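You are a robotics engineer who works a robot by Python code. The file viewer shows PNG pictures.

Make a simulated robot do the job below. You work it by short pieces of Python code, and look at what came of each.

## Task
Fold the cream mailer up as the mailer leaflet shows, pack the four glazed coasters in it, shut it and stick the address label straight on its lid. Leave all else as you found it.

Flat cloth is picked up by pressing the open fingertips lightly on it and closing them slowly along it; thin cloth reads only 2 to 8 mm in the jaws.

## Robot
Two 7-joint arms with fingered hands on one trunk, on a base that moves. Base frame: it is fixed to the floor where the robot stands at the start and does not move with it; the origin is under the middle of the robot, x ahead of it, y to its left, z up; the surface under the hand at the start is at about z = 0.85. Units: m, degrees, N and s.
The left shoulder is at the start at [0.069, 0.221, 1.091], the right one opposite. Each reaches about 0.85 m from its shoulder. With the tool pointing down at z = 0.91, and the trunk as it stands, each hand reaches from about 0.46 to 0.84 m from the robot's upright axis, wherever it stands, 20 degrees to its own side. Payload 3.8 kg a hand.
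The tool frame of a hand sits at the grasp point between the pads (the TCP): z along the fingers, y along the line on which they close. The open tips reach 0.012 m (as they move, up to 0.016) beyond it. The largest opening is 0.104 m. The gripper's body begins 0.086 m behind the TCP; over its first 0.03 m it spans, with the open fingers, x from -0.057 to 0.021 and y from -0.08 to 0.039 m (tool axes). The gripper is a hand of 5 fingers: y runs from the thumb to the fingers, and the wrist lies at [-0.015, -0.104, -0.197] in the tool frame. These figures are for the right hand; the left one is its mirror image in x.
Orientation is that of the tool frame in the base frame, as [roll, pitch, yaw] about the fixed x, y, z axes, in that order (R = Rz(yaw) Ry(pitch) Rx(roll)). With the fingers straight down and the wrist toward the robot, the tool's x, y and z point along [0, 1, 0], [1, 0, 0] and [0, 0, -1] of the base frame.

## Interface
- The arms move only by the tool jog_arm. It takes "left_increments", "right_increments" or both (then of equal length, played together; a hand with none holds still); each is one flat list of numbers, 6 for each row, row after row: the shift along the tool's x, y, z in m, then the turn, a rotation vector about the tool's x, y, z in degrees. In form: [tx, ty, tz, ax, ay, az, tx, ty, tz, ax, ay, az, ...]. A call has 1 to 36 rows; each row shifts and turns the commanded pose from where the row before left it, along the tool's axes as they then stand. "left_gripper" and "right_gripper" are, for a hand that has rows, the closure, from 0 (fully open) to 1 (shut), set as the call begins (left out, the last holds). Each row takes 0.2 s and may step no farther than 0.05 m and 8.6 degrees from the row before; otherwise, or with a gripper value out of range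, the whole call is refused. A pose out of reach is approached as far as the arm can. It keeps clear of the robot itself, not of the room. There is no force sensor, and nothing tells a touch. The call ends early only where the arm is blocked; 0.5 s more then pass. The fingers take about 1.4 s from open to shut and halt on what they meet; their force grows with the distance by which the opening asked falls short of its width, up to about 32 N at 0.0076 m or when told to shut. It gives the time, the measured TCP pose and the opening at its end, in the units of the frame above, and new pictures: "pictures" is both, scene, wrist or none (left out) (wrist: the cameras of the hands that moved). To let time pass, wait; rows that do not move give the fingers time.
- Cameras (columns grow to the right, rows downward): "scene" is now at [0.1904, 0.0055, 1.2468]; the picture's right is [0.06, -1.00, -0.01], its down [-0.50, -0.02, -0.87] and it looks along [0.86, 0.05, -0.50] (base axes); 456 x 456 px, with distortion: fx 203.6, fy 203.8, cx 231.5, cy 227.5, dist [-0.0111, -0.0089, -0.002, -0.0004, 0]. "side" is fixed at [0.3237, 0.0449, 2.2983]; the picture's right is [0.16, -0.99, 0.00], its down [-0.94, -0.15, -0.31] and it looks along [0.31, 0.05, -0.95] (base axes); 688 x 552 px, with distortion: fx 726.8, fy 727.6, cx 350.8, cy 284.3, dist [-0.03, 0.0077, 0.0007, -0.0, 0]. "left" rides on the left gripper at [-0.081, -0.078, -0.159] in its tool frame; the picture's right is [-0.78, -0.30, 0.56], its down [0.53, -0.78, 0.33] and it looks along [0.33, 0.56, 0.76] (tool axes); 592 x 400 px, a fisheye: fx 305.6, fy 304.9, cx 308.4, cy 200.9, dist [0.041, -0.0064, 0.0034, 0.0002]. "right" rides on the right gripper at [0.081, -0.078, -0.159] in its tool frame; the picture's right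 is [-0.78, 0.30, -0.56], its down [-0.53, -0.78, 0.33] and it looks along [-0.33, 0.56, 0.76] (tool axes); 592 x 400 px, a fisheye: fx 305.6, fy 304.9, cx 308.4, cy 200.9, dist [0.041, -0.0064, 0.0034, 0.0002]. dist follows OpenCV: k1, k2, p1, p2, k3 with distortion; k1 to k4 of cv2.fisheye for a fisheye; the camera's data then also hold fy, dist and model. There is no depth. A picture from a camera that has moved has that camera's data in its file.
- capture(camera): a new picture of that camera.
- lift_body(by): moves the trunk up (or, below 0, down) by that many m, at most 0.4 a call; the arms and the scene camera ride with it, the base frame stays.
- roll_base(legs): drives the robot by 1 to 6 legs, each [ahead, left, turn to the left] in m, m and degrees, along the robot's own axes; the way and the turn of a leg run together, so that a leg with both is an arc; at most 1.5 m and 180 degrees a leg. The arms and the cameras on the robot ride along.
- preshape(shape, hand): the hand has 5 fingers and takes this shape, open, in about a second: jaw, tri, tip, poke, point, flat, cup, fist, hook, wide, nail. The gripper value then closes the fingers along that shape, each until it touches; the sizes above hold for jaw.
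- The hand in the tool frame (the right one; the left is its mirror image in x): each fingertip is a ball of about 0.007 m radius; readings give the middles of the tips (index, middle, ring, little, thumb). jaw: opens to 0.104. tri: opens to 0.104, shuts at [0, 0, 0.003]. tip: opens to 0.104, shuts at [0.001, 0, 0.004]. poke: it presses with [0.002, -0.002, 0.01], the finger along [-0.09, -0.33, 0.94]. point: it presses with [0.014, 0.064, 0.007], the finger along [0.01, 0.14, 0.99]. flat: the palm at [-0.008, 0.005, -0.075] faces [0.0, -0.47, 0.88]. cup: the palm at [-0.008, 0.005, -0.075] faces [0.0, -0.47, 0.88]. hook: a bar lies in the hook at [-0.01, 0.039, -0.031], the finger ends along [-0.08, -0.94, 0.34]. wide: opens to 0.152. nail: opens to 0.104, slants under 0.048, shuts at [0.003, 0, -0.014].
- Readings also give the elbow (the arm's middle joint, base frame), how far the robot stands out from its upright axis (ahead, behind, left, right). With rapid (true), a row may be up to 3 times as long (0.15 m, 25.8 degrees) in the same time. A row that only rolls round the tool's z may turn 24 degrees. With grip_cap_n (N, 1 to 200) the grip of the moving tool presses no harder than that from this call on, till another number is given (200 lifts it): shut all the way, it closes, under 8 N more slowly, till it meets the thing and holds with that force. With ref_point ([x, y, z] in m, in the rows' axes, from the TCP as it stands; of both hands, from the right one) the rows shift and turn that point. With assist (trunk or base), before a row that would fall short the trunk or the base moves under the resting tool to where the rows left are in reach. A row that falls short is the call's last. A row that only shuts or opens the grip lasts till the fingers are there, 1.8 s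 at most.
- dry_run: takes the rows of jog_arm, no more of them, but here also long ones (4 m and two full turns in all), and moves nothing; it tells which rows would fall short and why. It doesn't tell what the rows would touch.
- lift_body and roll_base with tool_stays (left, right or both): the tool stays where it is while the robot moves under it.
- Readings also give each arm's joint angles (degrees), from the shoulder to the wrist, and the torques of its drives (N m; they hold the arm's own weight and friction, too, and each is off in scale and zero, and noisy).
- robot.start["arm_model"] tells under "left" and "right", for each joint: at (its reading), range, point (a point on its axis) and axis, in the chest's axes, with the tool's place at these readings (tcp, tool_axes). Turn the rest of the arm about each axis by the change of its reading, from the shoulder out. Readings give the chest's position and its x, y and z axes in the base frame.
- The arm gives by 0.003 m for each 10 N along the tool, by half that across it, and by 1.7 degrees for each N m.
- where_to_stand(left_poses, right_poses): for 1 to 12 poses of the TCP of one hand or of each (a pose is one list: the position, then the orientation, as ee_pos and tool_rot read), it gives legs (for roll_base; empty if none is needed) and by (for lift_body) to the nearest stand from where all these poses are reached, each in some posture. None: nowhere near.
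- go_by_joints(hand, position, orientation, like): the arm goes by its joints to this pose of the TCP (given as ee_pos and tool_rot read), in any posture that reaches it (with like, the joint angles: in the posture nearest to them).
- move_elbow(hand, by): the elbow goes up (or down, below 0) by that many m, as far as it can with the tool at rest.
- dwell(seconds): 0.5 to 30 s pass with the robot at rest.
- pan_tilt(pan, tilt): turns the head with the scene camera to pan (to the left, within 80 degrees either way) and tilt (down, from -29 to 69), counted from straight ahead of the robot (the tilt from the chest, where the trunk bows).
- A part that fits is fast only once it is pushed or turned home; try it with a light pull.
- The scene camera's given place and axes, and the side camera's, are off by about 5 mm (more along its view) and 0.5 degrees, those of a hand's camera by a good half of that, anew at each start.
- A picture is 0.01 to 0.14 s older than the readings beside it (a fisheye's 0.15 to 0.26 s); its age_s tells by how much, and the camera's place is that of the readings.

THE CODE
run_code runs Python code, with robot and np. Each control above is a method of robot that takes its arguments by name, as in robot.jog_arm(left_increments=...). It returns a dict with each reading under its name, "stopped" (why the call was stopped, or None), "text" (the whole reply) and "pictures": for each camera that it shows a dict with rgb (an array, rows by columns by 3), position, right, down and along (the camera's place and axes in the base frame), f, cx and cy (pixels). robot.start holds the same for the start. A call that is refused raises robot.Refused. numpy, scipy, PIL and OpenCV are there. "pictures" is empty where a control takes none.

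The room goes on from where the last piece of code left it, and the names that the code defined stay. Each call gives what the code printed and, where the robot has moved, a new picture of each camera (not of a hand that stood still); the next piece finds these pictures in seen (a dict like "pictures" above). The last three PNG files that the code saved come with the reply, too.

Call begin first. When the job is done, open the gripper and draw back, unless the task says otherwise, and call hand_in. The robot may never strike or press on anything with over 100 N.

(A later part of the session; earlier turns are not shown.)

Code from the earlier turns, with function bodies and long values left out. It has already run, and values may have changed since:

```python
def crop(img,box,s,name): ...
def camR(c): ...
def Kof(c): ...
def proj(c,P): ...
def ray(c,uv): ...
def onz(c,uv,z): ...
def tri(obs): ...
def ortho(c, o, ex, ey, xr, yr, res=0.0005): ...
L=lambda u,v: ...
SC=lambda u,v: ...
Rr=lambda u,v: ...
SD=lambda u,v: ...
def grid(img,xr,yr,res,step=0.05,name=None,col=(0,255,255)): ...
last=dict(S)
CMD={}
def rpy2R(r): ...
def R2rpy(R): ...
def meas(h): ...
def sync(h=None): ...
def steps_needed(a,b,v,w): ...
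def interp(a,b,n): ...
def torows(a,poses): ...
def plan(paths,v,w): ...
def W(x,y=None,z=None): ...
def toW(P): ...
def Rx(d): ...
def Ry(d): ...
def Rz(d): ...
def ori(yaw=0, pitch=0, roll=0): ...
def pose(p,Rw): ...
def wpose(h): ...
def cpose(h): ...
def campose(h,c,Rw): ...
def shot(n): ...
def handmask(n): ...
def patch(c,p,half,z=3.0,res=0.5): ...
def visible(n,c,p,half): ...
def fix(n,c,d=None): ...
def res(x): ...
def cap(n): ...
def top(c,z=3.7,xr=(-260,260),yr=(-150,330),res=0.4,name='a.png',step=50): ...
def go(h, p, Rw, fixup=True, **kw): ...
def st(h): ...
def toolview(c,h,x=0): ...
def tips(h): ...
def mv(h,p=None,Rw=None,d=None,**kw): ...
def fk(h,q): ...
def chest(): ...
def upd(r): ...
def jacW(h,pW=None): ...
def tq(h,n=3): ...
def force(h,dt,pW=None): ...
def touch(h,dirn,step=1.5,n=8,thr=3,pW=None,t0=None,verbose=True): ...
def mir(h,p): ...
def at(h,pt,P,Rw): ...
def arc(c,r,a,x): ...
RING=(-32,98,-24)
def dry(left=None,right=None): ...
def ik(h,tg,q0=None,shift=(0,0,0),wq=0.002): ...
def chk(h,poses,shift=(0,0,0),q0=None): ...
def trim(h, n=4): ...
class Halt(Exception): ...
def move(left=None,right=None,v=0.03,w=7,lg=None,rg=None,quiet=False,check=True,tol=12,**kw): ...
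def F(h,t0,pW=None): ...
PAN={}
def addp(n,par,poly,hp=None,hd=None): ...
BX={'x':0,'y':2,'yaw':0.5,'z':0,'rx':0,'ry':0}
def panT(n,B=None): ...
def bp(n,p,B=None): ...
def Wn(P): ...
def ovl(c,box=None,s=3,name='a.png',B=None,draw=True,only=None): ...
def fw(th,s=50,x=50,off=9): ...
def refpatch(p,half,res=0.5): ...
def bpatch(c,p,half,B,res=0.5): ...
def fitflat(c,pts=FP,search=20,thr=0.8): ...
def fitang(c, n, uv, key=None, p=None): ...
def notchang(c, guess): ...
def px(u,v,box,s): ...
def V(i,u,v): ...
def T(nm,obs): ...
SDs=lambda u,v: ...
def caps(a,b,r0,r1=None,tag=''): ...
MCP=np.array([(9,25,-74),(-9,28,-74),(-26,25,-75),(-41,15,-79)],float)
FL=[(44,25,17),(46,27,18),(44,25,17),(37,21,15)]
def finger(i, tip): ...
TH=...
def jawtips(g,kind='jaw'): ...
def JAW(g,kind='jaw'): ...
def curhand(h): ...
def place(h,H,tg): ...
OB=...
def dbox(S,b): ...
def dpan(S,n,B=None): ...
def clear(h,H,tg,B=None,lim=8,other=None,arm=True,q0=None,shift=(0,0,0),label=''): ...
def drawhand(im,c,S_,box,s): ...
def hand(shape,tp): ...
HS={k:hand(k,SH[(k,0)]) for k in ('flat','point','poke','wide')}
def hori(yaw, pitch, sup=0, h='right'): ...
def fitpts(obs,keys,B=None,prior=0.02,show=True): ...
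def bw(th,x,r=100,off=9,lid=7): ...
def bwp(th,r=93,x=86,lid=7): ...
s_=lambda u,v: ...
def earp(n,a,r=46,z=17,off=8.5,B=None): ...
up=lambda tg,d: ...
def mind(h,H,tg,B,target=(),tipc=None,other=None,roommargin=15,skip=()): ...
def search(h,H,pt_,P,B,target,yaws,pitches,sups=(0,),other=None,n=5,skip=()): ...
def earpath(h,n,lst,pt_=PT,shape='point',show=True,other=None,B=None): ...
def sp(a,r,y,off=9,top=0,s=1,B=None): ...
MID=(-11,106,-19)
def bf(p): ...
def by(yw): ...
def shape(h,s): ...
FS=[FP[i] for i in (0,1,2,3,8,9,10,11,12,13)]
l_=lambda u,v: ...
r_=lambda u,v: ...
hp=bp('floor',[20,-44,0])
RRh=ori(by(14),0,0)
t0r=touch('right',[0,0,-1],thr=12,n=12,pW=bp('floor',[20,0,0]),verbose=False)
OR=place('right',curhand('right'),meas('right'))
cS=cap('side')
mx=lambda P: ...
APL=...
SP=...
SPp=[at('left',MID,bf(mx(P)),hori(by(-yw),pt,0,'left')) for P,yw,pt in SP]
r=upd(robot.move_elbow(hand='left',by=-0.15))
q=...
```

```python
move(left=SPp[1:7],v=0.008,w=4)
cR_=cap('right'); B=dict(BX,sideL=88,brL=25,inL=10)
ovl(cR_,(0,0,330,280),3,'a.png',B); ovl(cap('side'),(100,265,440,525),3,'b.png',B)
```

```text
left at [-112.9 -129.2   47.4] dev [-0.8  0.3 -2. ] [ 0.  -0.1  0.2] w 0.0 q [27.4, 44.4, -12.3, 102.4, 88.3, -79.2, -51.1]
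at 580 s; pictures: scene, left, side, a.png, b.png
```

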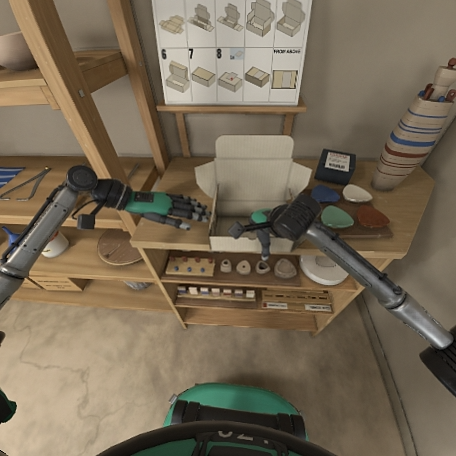

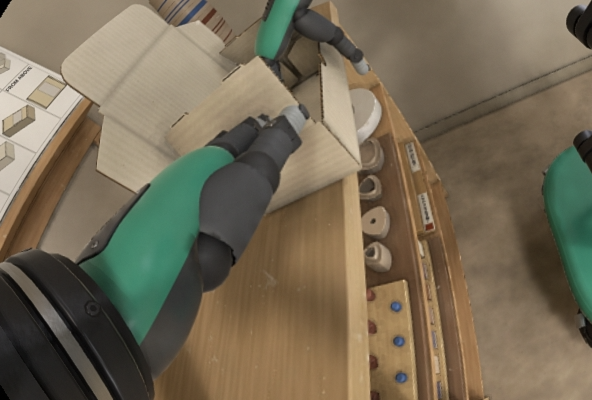

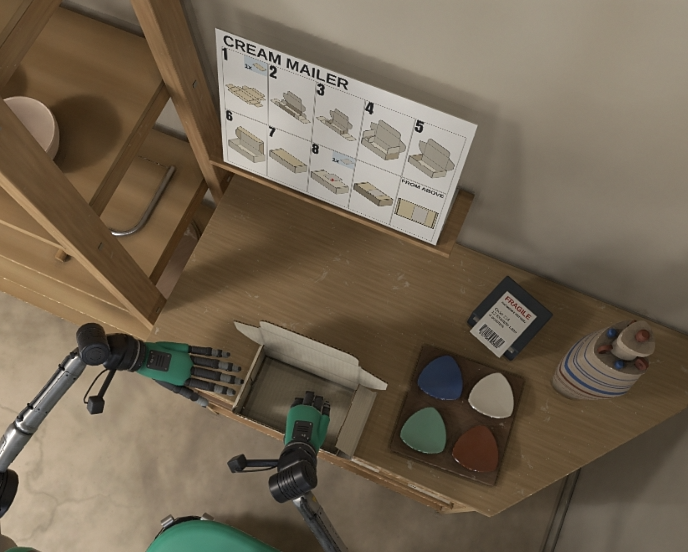

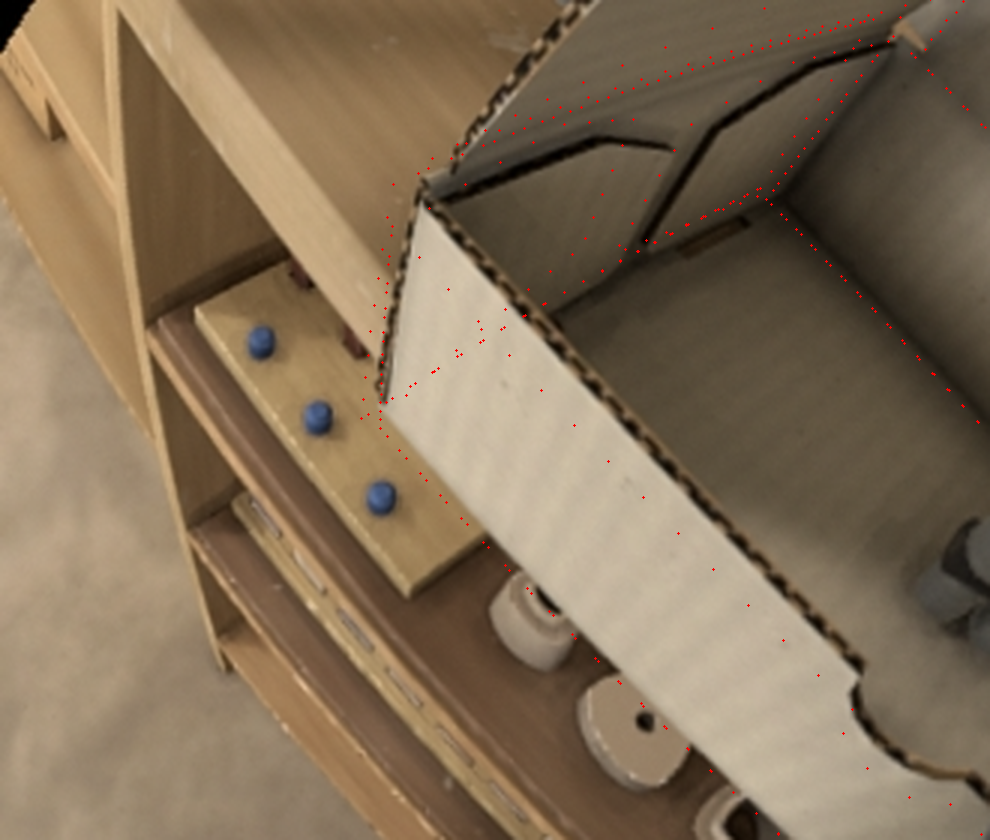

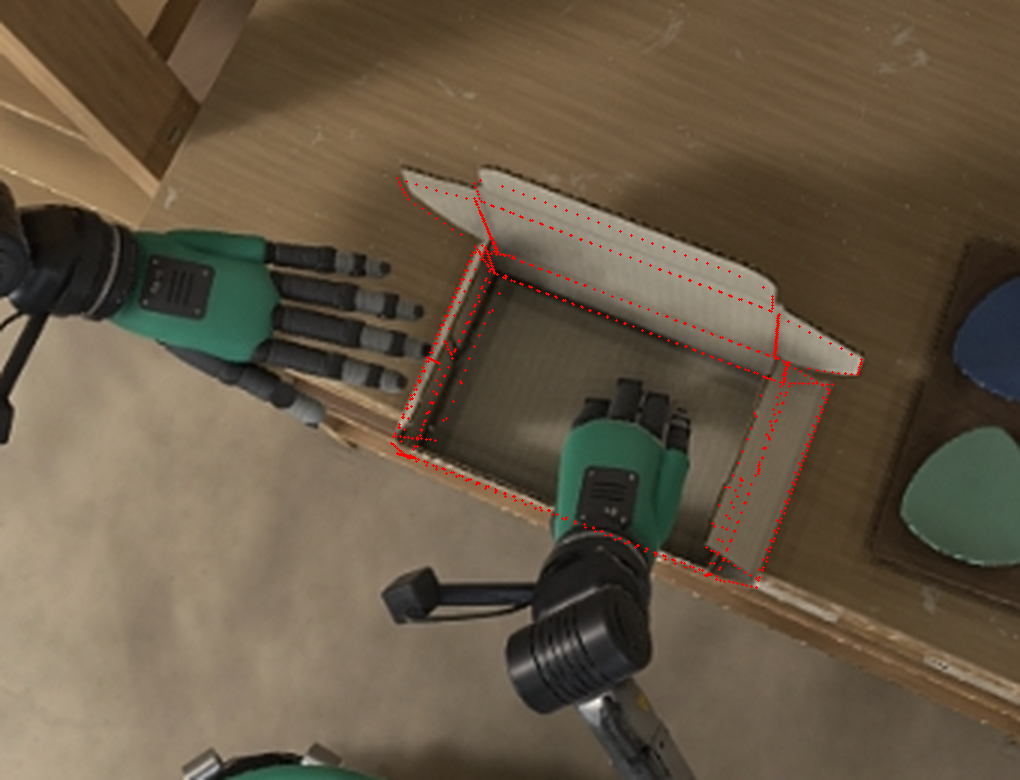

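```python
import inspect, time
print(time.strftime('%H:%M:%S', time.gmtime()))
st()
for i,p in enumerate(SPp): print(i, p if not isinstance(p,tuple) else (np.round(Wn(p[0]) if False else toW(p[0]),1)))
print(BX)
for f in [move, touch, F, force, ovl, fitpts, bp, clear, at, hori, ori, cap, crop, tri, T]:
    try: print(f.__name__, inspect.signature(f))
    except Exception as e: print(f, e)
```

```text
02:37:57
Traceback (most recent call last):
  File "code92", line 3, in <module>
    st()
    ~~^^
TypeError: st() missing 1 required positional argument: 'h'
at 580 s; pictures: none, as the robot has not moved
```

```python
st('left'); st('right')
print(BX)
import types
fs=[k for k,v in globals().items() if isinstance(v,types.FunctionType)]
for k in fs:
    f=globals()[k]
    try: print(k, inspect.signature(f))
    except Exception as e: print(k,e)
print(SPp[6])
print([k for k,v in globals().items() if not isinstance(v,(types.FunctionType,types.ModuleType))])
```

```text
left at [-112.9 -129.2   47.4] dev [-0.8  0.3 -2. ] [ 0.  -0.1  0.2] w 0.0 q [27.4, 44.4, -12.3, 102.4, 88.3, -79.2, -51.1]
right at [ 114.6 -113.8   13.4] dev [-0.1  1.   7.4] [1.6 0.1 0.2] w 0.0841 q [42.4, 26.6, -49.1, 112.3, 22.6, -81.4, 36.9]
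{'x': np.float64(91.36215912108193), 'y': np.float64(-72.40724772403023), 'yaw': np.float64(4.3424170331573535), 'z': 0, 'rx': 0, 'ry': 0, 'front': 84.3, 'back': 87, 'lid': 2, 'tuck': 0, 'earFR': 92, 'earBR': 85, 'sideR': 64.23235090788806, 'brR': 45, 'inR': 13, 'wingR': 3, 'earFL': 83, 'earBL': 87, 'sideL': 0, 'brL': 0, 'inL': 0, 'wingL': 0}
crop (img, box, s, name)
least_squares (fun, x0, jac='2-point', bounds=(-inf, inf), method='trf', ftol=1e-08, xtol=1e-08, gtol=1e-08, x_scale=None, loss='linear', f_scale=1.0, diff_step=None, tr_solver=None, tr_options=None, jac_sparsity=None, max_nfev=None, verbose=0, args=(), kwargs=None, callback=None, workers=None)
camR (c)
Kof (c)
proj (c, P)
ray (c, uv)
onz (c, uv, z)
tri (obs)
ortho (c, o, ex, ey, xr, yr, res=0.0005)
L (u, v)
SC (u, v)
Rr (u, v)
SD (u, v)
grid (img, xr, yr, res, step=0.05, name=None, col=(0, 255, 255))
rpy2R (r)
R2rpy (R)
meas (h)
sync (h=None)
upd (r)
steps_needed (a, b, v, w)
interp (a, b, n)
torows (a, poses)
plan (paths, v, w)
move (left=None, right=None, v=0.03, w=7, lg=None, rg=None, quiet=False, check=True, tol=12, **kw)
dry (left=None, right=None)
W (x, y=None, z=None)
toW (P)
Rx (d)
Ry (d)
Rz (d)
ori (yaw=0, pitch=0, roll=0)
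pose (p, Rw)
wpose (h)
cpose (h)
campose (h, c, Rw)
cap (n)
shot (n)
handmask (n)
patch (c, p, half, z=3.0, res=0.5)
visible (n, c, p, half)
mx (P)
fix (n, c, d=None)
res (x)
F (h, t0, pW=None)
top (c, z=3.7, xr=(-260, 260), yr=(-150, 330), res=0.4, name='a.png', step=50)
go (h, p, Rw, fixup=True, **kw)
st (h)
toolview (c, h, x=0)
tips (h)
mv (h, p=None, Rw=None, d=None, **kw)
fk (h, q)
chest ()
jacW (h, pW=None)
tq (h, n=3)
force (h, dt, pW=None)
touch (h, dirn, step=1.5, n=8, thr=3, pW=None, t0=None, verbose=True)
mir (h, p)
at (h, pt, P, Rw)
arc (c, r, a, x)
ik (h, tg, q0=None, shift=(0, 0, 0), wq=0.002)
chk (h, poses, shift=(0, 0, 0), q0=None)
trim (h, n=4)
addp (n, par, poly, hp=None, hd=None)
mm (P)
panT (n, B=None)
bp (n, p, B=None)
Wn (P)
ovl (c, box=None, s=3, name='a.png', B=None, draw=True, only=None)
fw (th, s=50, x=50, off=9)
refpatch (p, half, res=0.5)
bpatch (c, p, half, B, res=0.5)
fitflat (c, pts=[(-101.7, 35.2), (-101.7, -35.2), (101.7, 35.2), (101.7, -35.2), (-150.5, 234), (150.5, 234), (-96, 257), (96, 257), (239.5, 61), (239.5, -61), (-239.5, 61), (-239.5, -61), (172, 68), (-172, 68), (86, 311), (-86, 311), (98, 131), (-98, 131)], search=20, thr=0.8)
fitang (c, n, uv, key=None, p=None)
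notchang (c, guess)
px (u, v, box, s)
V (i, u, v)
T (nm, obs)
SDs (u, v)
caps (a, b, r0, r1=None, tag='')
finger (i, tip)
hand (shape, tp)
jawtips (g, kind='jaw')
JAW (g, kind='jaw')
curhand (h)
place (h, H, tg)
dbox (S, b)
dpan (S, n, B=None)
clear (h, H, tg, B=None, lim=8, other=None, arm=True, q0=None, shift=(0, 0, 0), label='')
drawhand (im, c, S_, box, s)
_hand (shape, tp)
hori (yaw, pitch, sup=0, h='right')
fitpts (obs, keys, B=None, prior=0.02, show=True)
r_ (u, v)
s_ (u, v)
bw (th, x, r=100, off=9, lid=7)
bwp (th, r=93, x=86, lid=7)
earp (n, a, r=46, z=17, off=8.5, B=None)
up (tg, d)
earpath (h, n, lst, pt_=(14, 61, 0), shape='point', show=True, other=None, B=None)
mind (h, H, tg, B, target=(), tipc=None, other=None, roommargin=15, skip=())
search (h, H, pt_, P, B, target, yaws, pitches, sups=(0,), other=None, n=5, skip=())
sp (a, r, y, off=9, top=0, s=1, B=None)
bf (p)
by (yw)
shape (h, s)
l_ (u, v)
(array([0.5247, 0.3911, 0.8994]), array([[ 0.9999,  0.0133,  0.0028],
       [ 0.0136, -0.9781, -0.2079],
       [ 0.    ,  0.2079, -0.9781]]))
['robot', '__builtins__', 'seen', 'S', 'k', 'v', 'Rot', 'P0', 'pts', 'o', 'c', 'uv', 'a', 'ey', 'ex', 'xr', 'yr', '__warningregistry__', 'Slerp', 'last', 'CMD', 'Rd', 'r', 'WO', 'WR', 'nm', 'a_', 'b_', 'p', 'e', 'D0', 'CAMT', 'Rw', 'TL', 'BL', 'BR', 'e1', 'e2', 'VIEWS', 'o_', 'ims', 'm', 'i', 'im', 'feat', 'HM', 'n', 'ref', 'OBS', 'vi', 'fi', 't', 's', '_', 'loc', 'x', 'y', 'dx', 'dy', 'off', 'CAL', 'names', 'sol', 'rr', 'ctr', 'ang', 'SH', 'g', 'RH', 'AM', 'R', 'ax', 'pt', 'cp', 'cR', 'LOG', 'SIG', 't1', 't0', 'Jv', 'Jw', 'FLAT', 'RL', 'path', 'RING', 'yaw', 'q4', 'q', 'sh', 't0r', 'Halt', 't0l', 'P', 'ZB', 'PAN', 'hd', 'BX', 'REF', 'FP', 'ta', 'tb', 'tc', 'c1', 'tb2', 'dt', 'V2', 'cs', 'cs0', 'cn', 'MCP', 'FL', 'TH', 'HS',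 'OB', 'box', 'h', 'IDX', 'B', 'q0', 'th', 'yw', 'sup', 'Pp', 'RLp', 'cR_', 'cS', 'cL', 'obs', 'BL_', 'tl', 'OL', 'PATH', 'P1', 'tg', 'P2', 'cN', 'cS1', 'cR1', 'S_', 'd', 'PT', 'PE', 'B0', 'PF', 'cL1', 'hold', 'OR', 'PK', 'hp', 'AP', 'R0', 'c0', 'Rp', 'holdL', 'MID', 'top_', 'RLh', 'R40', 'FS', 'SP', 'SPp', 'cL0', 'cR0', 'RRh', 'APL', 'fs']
at 580 s; pictures: none, as the robot has not moved
```

```python
for i,p in enumerate(SPp): print(i, np.round(toW(p[0]),1))
t0r_=tq('right'); t0l_=tq('left')
move(left=SPp[7:9],v=0.006)
st('left'); print(F('left',t0l_)); st('right')
cs=cap('side'); cn=cap('scene'); cl=cap('left'); cr=cap('right')
```

```text
0 [-137.9 -211.9  -75.5]
1 [-137.9 -211.9  -50.5]
2 [-147.2 -202.4  -30.5]
3 [-153.6 -186.8   -7.3]
4 [-145.  -161.8   14.9]
5 [-130.2 -135.8   36.5]
6 [-112.2 -129.5   49.4]
7 [-100.4 -127.4   52.4]
8 [ -93.6 -125.4   50.8]
9 [ -90.2 -125.7   57.7]
10 [ -88.2 -125.7   67.5]
left at [ -94.5 -124.6   50.7] dev [-0.9  0.9 -0.1] [ 0.2 -0.6  0.1] w 0.0 q [35.0, 42.5, -19.5, 102.1, 82.7, -83.1, -46.5]
left at [ -94.5 -124.6   50.7] dev [-0.9  0.9 -0.1] [ 0.2 -0.6  0.1] w 0.0 q [35.0, 42.5, -19.5, 102.1, 82.7, -83.1, -46.5]
[-0.5 -0.3  2.4]
right at [ 114.8 -113.7   13.5] dev [0.1 1.  7.5] [1.6 0.1 0.2] w 0.0841 q [42.4, 26.6, -49.1, 112.3, 22.6, -81.4, 36.9]
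at 585 s; pictures: scene, left, side
```

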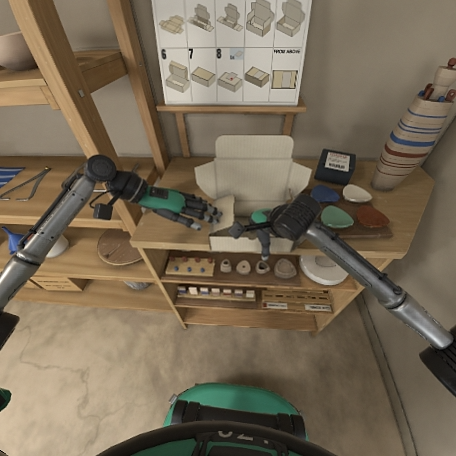

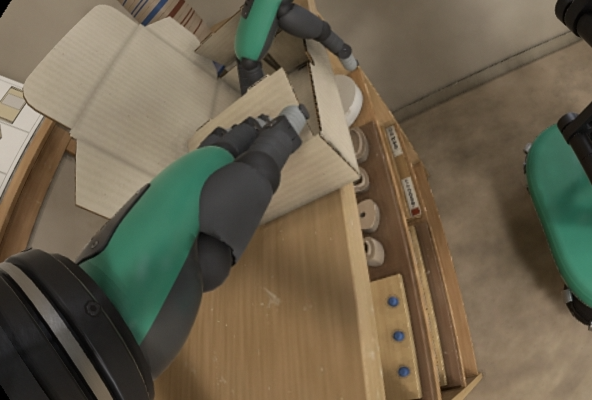

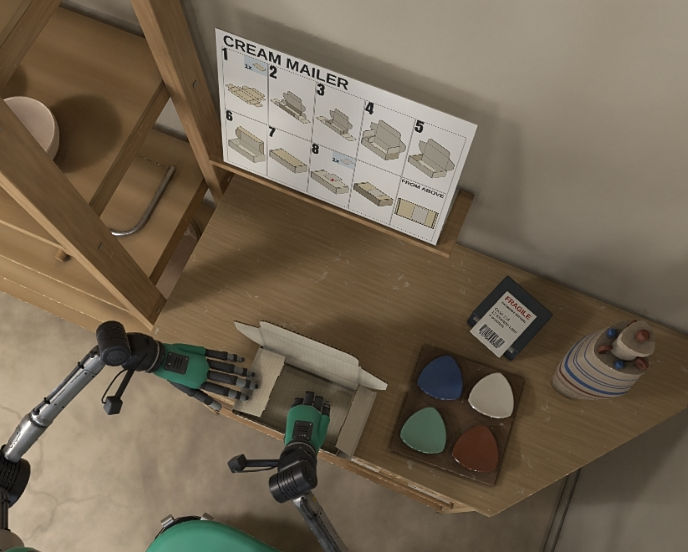

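```python
move(left=SPp[9:],v=0.006)
st('left'); print(F('left',t0l_)); st('right')
cs=cap('side'); cn=cap('scene'); cl=cap('left')
for k,v in PAN.items(): print(k, v)
print(HS.keys() if isinstance(HS,dict) else HS)
print(OB)
print(MCP,FL,TH)
```

```text
left at [ -87.1 -124.1   67.4] dev [ 1.1  1.6 -0.1] [ 0.  -0.4  0.4] w 0.0 q [48.7, 39.2, -31.3, 101.6, 72.2, -95.4, -35.2]
left at [ -87.1 -124.1   67.4] dev [ 1.1  1.6 -0.1] [ 0.  -0.4  0.4] w 0.0 q [48.7, 39.2, -31.3, 101.6, 72.2, -95.4, -35.2]
[ 2.2 -0.3  2. ]
right at [ 114.1 -113.    13.2] dev [-0.5  1.8  7.2] [1.5 0.1 0.3] w 0.0832 q [42.4, 26.6, -49.1, 112.2, 22.8, -81.4, 36.8]
floor (None, array([[-108.5,  -66.3,    0. ],
       [ 108.5,  -66.3,    0. ],
       [ 108.5,   66.3,    0. ],
       [-108.5,   66.3,    0. ]]), None, None)
front ('floor', array([[-104.5,  -66.3,    0. ],
       [-104.5, -129.5,    0. ],
       [ -10. , -129.5,    0. ],
       [  -7. , -122. ,    0. ],
       [   0. , -119. ,    0. ],
       [   7. , -122. ,    0. ],
       [  10. , -129.5,    0. ],
       [ 104.5, -129.5,    0. ],
       [ 104.5,  -66.3,    0. ]]), (0, -66.3, 0), (-1, 0, 0))
back ('floor', array([[-104.5,   66.3,    0. ],
       [-104.5,  129.5,    0. ],
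       [ 104.5,  129.5,    0. ],
       [ 104.5,   66.3,    0. ]]), (0, 66.3, 0), (1, 0, 0))
lid ('back', array([[-96.5, 129.5,   0. ],
       [-96.5, 259. ,   0. ],
       [ 96.5, 259. ,   0. ],
       [ 96.5, 129.5,   0. ]]), (0, 129.5, 0), (1, 0, 0))
tuck ('lid', array([[-92., 259.,   0.],
       [-92., 297.,   0.],
       [-86., 311.,   0.],
       [-72., 317.,   0.],
       [ 72., 317.,   0.],
       [ 86., 311.,   0.],
       [ 92., 297.,   0.],
       [ 92., 259.,   0.]]), (0, 259, 0), (1, 0, 0))
earFR ('front', array([[ 104.5,  -70. ,    0. ],
       [ 164. ,  -70. ,    0. ],
       [ 167.5,  -73. ,    0. ],
       [ 167.5, -112. ,    0. ],
       [ 143. , -125.5,    0. ],
       [ 104.5, -127.5,    0. ]]), (104.5, 0, 0), (0, -1, 0))
earBR ('back', array([[104.5,  70. ,   0. ],
       [164. ,  70. ,   0. ],
       [167.5,  73. ,   0. ],
       [167.5, 112. ,   0. ],
       [143. , 125.5,   0. ],
       [104.5, 127.5,   0. ]]), (104.5, 0, 0), (0, -1, 0))
sideR ('floor', array([[108.5, -68. ,   0. ],
       [172. , -68. ,   0. ],
       [172. ,  68. ,   0. ],
       [108.5,  68. ,   0. ]]), (108.5, 0, 0), (0, -1, 0))
brR ('sideR', array([[172. , -63.5,   0. ],
       [177.5, -63.5,   0. ],
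       [177.5,  63.5,   0. ],
       [172. ,  63.5,   0. ]]), (172, 0, 0), (0, -1, 0))
inR ('brR', array([[177.5, -63.5,   0. ],
       [239.5, -61. ,   0. ],
       [239.5, -48. ,   0. ],
       [242.5, -47. ,   0. ],
       [242.5, -24. ,   0. ],
       [239.5, -23. ,   0. ],
       [239.5,  23. ,   0. ],
       [242.5,  24. ,   0. ],
       [242.5,  47. ,   0. ],
       [239.5,  48. ,   0. ],
       [239.5,  61. ,   0. ],
       [177.5,  63.5,   0. ]]), (177.5, 0, 0), (0, -1, 0))
wingR ('lid', array([[ 96. , 133. ,   0. ],
       [106. , 134.5,   0. ],
       [120. , 143. ,   0. ],
       [135. , 162. ,   0. ],
       [150.5, 188. ,   0. ],
       [150.5, 234. ,   0. ],
       [ 96. , 253.5,   0. ]]), (96, 0, 0), (0, -1, 0))
earFL ('front', array([[-104.5,  -70. ,    0. ],
       [-164. ,  -70. ,    0. ],
       [-167.5,  -73. ,    0. ],
       [-167.5, -112. ,    0. ],
       [-143. , -125.5,    0. ],
       [-104.5, -127.5,    0. ]]), (-104.5, 0, 0), (0, 1, 0))
earBL ('back', array([[-104.5,   70. ,    0. ],
       [-164. ,   70. ,    0. ],
       [-167.5,   73. ,    0. ],
       [-167.5,  112. ,    0. ],
       [-143. ,  125.5,    0. ],
       [-104.5,  127.5,    0. ]]), (-104.5, 0, 0), (0, 1, 0))
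sideL ('floor', array([[-108.5,  -68. ,    0. ],
       [-172. ,  -68. ,    0. ],
       [-172. ,   68. ,    0. ],
       [-108.5,   68. ,    0. ]]), (-108.5, 0, 0), (0, 1, 0))
brL ('sideL', array([[-172. ,  -63.5,    0. ],
       [-177.5,  -63.5,    0. ],
       [-177.5,   63.5,    0. ],
       [-172. ,   63.5,    0. ]]), (-172, 0, 0), (0, 1, 0))
inL ('brL', array([[-177.5,  -63.5,    0. ],
       [-239.5,  -61. ,    0. ],
       [-239.5,  -48. ,    0. ],
       [-242.5,  -47. ,    0. ],
       [-242.5,  -24. ,    0. ],
       [-239.5,  -23. ,    0. ],
       [-239.5,   23. ,    0. ],
       [-242.5,   24. ,    0. ],
       [-242.5,   47. ,    0. ],
       [-239.5,   48. ,    0. ],
       [-239.5,   61. ,    0. ],
       [-177.5,   63.5,    0. ]]), (-177.5, 0, 0), (0, 1, 0))
wingL ('lid', array([[ -96. ,  133. ,    0. ],
       [-106. ,  134.5,    0. ],
       [-120. ,  143. ,    0. ],
       [-135. ,  162. ,    0. ],
       [-150.5,  188. ,    0. ],
       [-150.5,  234. ,    0. ],
       [ -96. ,  253.5,    0. ]]), (-96, 0, 0), (0, 1, 0))
dict_keys(['flat', 'point', 'poke', 'wide'])
{'table': ((-258, -122, -25), (800, 380, 2)), 'tray': ((265, -75, 0), (495, 165, 15)), 'disp': ((322, 184, 0), (400, 335, 79)), 'post': ((-320, -65, -800), (-272, 20, 1500)), 'ledge': ((-235, 235, 222), (245, 380, 560)), 'vase': ((520, 150, 0), (640, 290, 330)), 'rack': ((-1200, -70, -800), (-300, 380, 1500)), 'coast': ((283, -60, 0), (490, 152, 39)), 'disp2': ((380, 163, 0), (475, 330, 79))}
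[[  9.  25. -74.]
 [ -9.  28. -74.]
 [-26.  25. -75.]
 [-41.  15. -79.]] [(44, 25, 17), (46, 27, 18), (44, 25, 17), (37, 21, 15)] {'jaw': <function <lambda> at 0x7fdab8df3920>, 'flat': <function <lambda> at 0x7fdab8df1580>, 'point': <function <lambda> at 0x7fdab8df11c0>, 'poke': <function <lambda> at 0x7fdab8df23e0>, 'wide': <function <lambda> at 0x7fdab8df28e0>, 'nail': <function <lambda> at 0x7fdab8df20c0>, 'tri': <function <lambda> at 0x7fdab8df3920>, 'tip': <function <lambda> at 0x7fdab8df3920>}
at 586 s; pictures: scene, left, side
```

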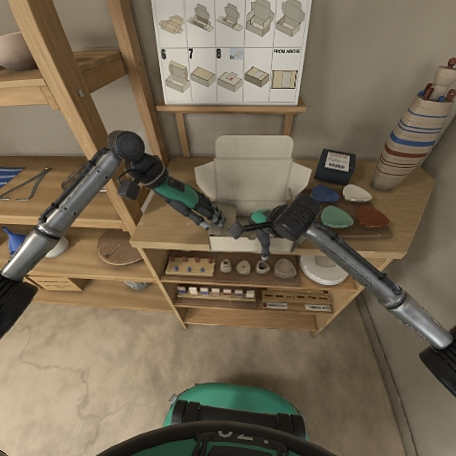

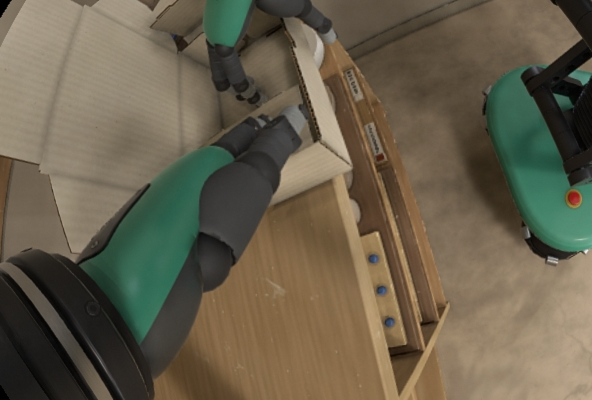

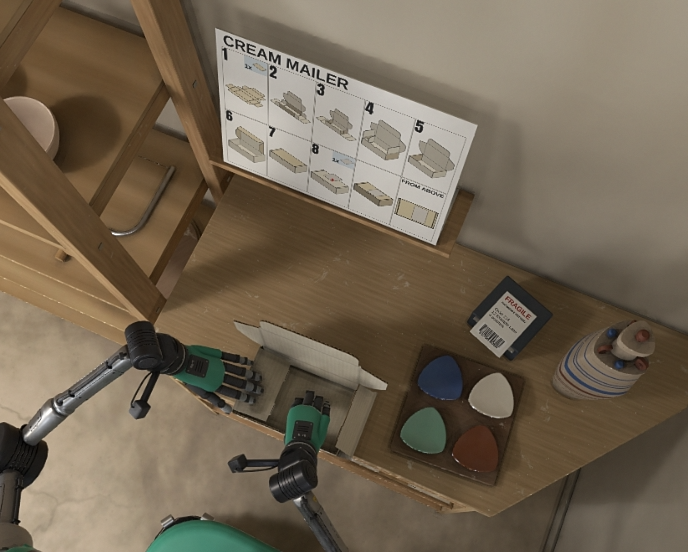

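```python
BX.update(sideL=90,brL=70,inL=40)
ovl(cs,(220,310,400,480),6,'a.png')
ovl(cl,(150,0,450,300),4,'b.png')
ovl(cn,(180,160,330,270),8,'c.png')
print(np.round(toW(meas('left')[0]),1), tips('left'))
print(wpose('left'))
```

```text
[ -87.1 -124.1   67.4] [[  11.2352 -111.2887   71.4352]
 [  14.568   -86.7404   64.8557]
 [   2.1115  -66.1224   71.5178]
 [ -22.1027  -49.7234   87.6781]
 [ -13.8568 -146.9048  102.522 ]]
(array([ -87.0684, -124.0692,   67.4   ]), array([[-0.2548,  0.9473, -0.194 ],
       [ 0.967 ,  0.2493, -0.0529],
       [-0.0017, -0.2011, -0.9796]]))
at 586 s; pictures: a.png, b.png, c.png
```

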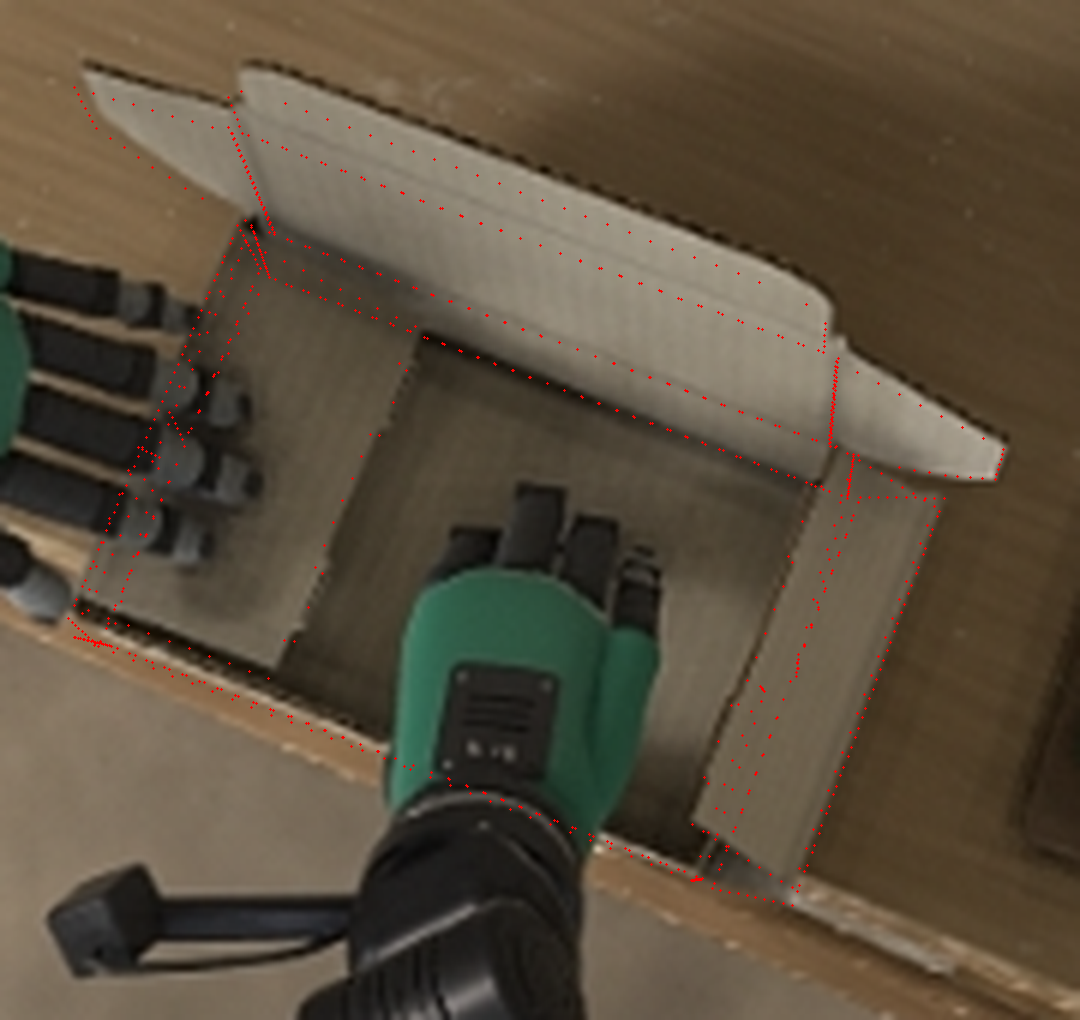

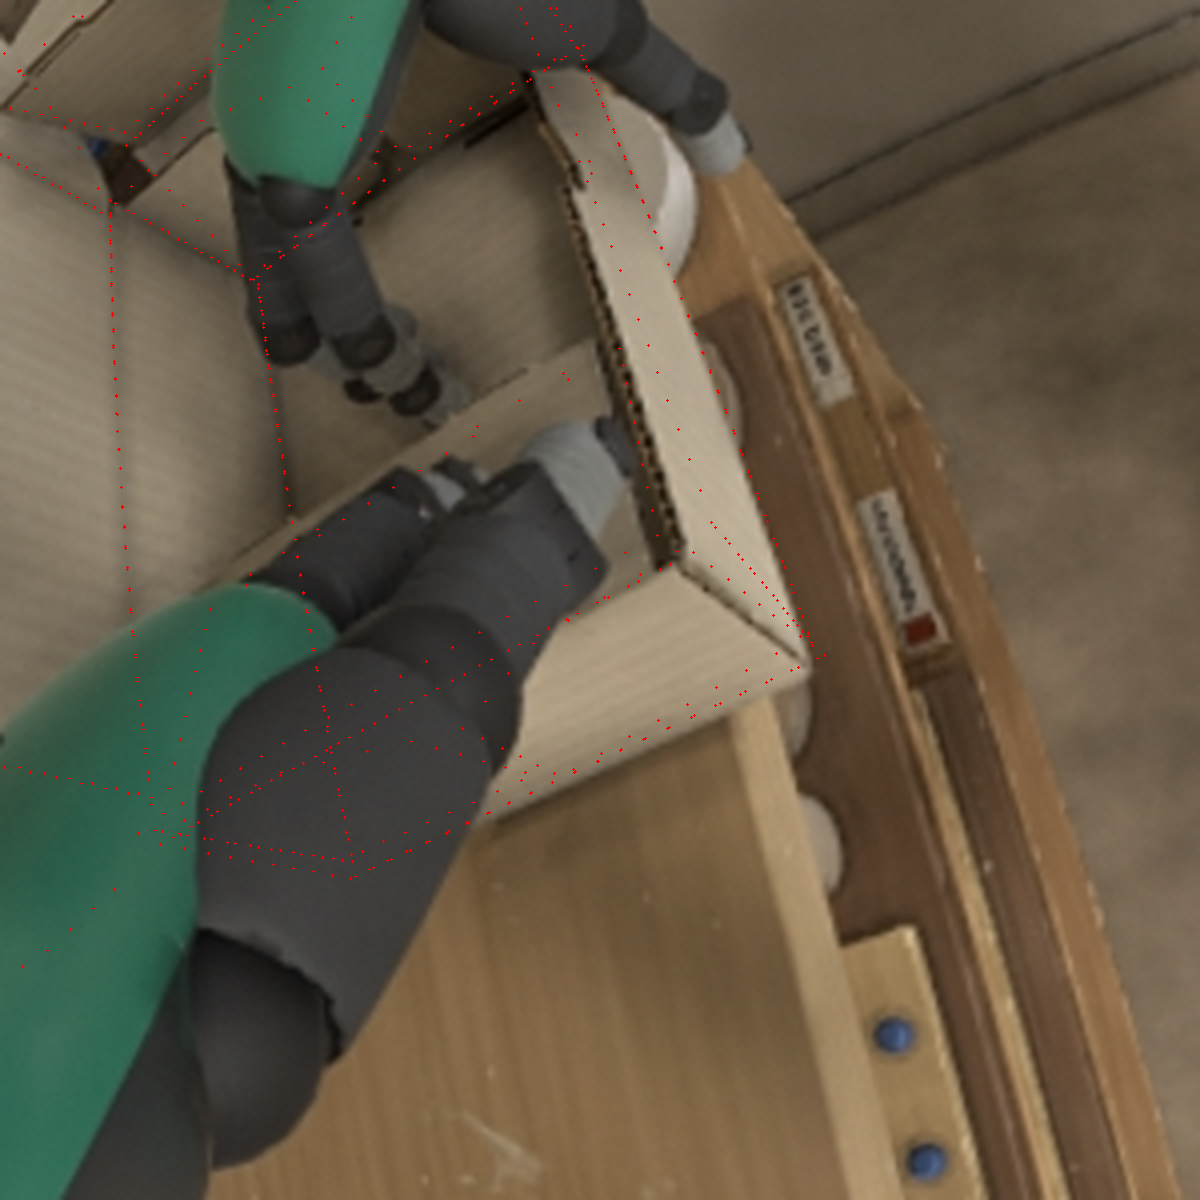

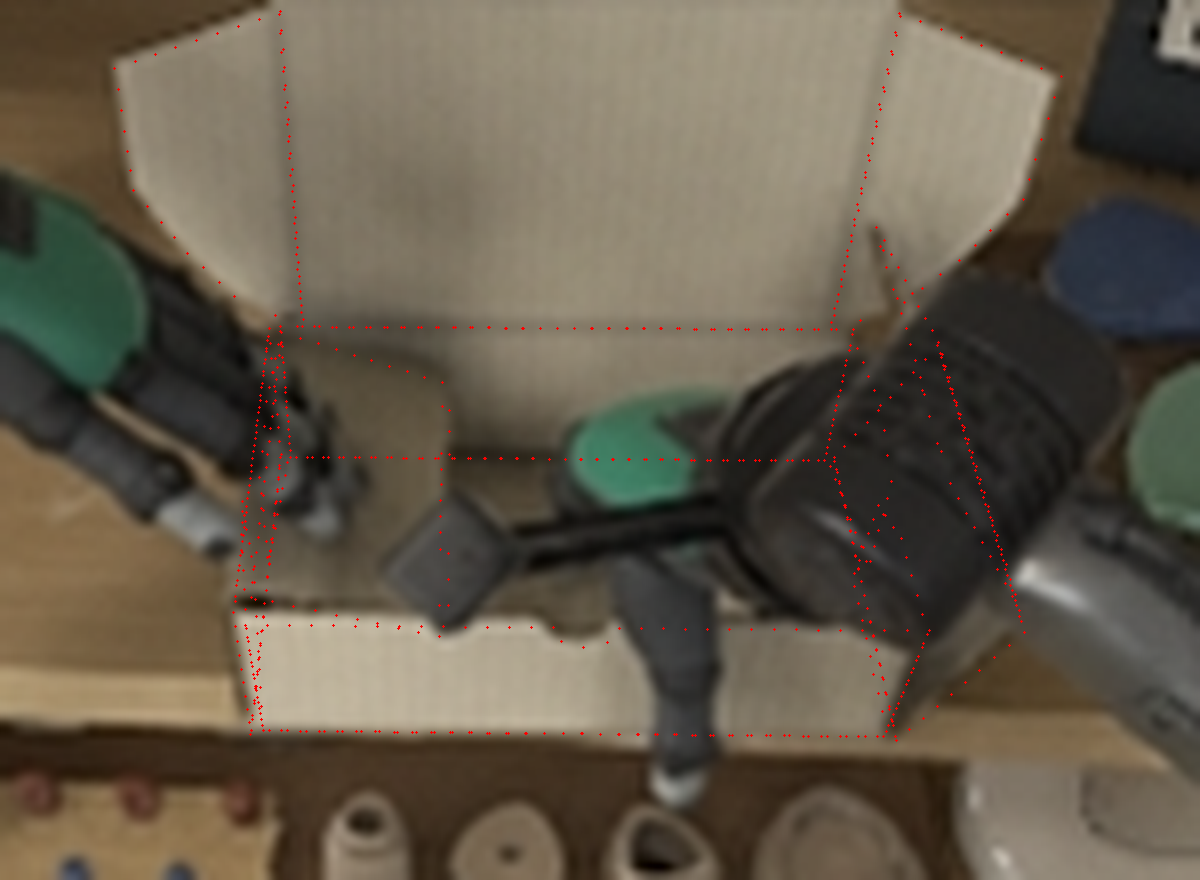

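```python
print([ (j['range']) for j in robot.start['arm_model']['left']['joints']] if 'joints' in robot.start['arm_model']['left'] else robot.start['arm_model']['left'])
print(at('left',MID,bf((-84,-10,80)),ori(by(-80),-5)), by(-80))
LO=[at('left',MID,bf(p),ori(by(-80),pt_)) for p,pt_ in [((-84,-10,80),-5),((-100,-10,100),0),((-135,-10,112),0),((-175,-10,110),5)]]
for p in LO: print(np.round(toW(p[0]),1))
print(chk('left',LO))
print(np.round(Wn(np.array(last['left']['ee_pos'])) if False else 0))
```

```text
{'at': [91.74, 52.56, -31.02, 111.19, 69.76, -115.17, 39.79], 'range': [[-66.0, 170.0], [-23.0, 147.0], [-147.0, 147.0], [2.0, 144.0], [-164.0, 164.0], [-115.0, 115.0], [-172.0, 172.0]], 'point': [[0.0396, 0.1521, 0.0002], [0.0396, 0.2211, 0.0002], [0.0929, 0.2907, 0.0018], [0.2284, 0.4437, 0.0314], [0.2636, 0.4015, 0.1255], [0.2942, 0.2723, 0.3048], [0.3357, 0.2723, 0.2686]], 'axis': [[0.0, -1.0, 0.0], [-0.0307, 0.0, 0.9995], [-0.6076, -0.794, -0.0187], [0.696, -0.521, -0.4942], [-0.1372, 0.5791, -0.8036], [-0.4205, -0.7686, -0.4821], [-0.7534, -0.0003, 0.6576]], 'slides': [False, False, False, False, False, False, False], 'tcp': [0.4371, 0.2574, 0.1333], 'tool_axes': [[-0.0004, 1.0, -0.0001], [0.9786, 0.0004, 0.2059], [0.2059, 0.0, -0.9786]]}
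(array([0.5229, 0.3716, 0.9203]), array([[ 0.9998, -0.0212,  0.0019],
       [-0.0213, -0.996 ,  0.0871],
       [ 0.    , -0.0872, -0.9962]])) -75.65758296684265
[ -92.8 -126.    70.3]
[-107.6 -126.9   81. ]
[-142.5 -129.5   93. ]
[-180.4 -132.    81.8]
l [ -93. -126.   70.] e 0.0 0.0 [ 44.  41. -26. 103.  77. -91. -39.] elbow [-319. -404.  149.] wr [-181. -133.  276.]
l [-108. -127.   81.] e 0.0 0.0 [ 41.  43. -21. 103.  82. -90. -42.] elbow [-329. -417.  148.] wr [-213. -138.  278.]
l [-142. -130.   93.] e 0.0 0.0 [ 40.  47. -17. 102.  85. -92. -45.] elbow [-343. -426.  157.] wr [-247. -141.  290.]
l [-180. -132.   82.] e 0.0 0.0 [ 33.  50. -10.  99.  91. -90. -53.] elbow [-355. -451.  153.] wr [-302. -148.  269.]
None
0
at 586 s; pictures: none, as the robot has not moved
```

```python
move(left=LO[:3],v=0.008)
move(left=at('left',MID,bf((-160,-10,125)),ori(by(-80),12)),v=0.012)
st('left'); st('right')
cs=cap('side'); cn=cap('scene'); cl=cap('left'); cr=cap('right')
BX.update(sideL=64,brL=45,inL=13,front=88)
ovl(cs,(220,310,400,480),6,'a.png')
ovl(cl,(150,0,450,300),4,'b.png')
ovl(cn,(180,160,330,270),8,'c.png')
```

```text
left at [-140.6 -127.3   92.2] dev [ 1.9  2.2 -0.8] [0.1 0.2 0.1] w 0.0 q [40.4, 47.1, -17.9, 101.9, 85.0, -91.3, -44.9]
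left at [-158.9 -129.3   83.1] dev [ 2.4  0.5 -1.3] [-0.   0.2 -0.1] w 0.0 q [30.2, 48.1, -8.0, 98.9, 94.5, -86.1, -54.9]
left at [-158.9 -129.3   83.1] dev [ 2.4  0.5 -1.3] [-0.   0.2 -0.1] w 0.0 q [30.2, 48.1, -8.0, 98.9, 94.5, -86.1, -54.9]
right at [ 115.5 -113.2   12.2] dev [0.9 1.6 6.2] [1.7 0.2 0.2] w 0.0838 q [42.4, 26.6, -49.1, 112.4, 22.7, -81.3, 36.9]
at 590 s; pictures: scene, left, side, a.png, b.png, c.png
```

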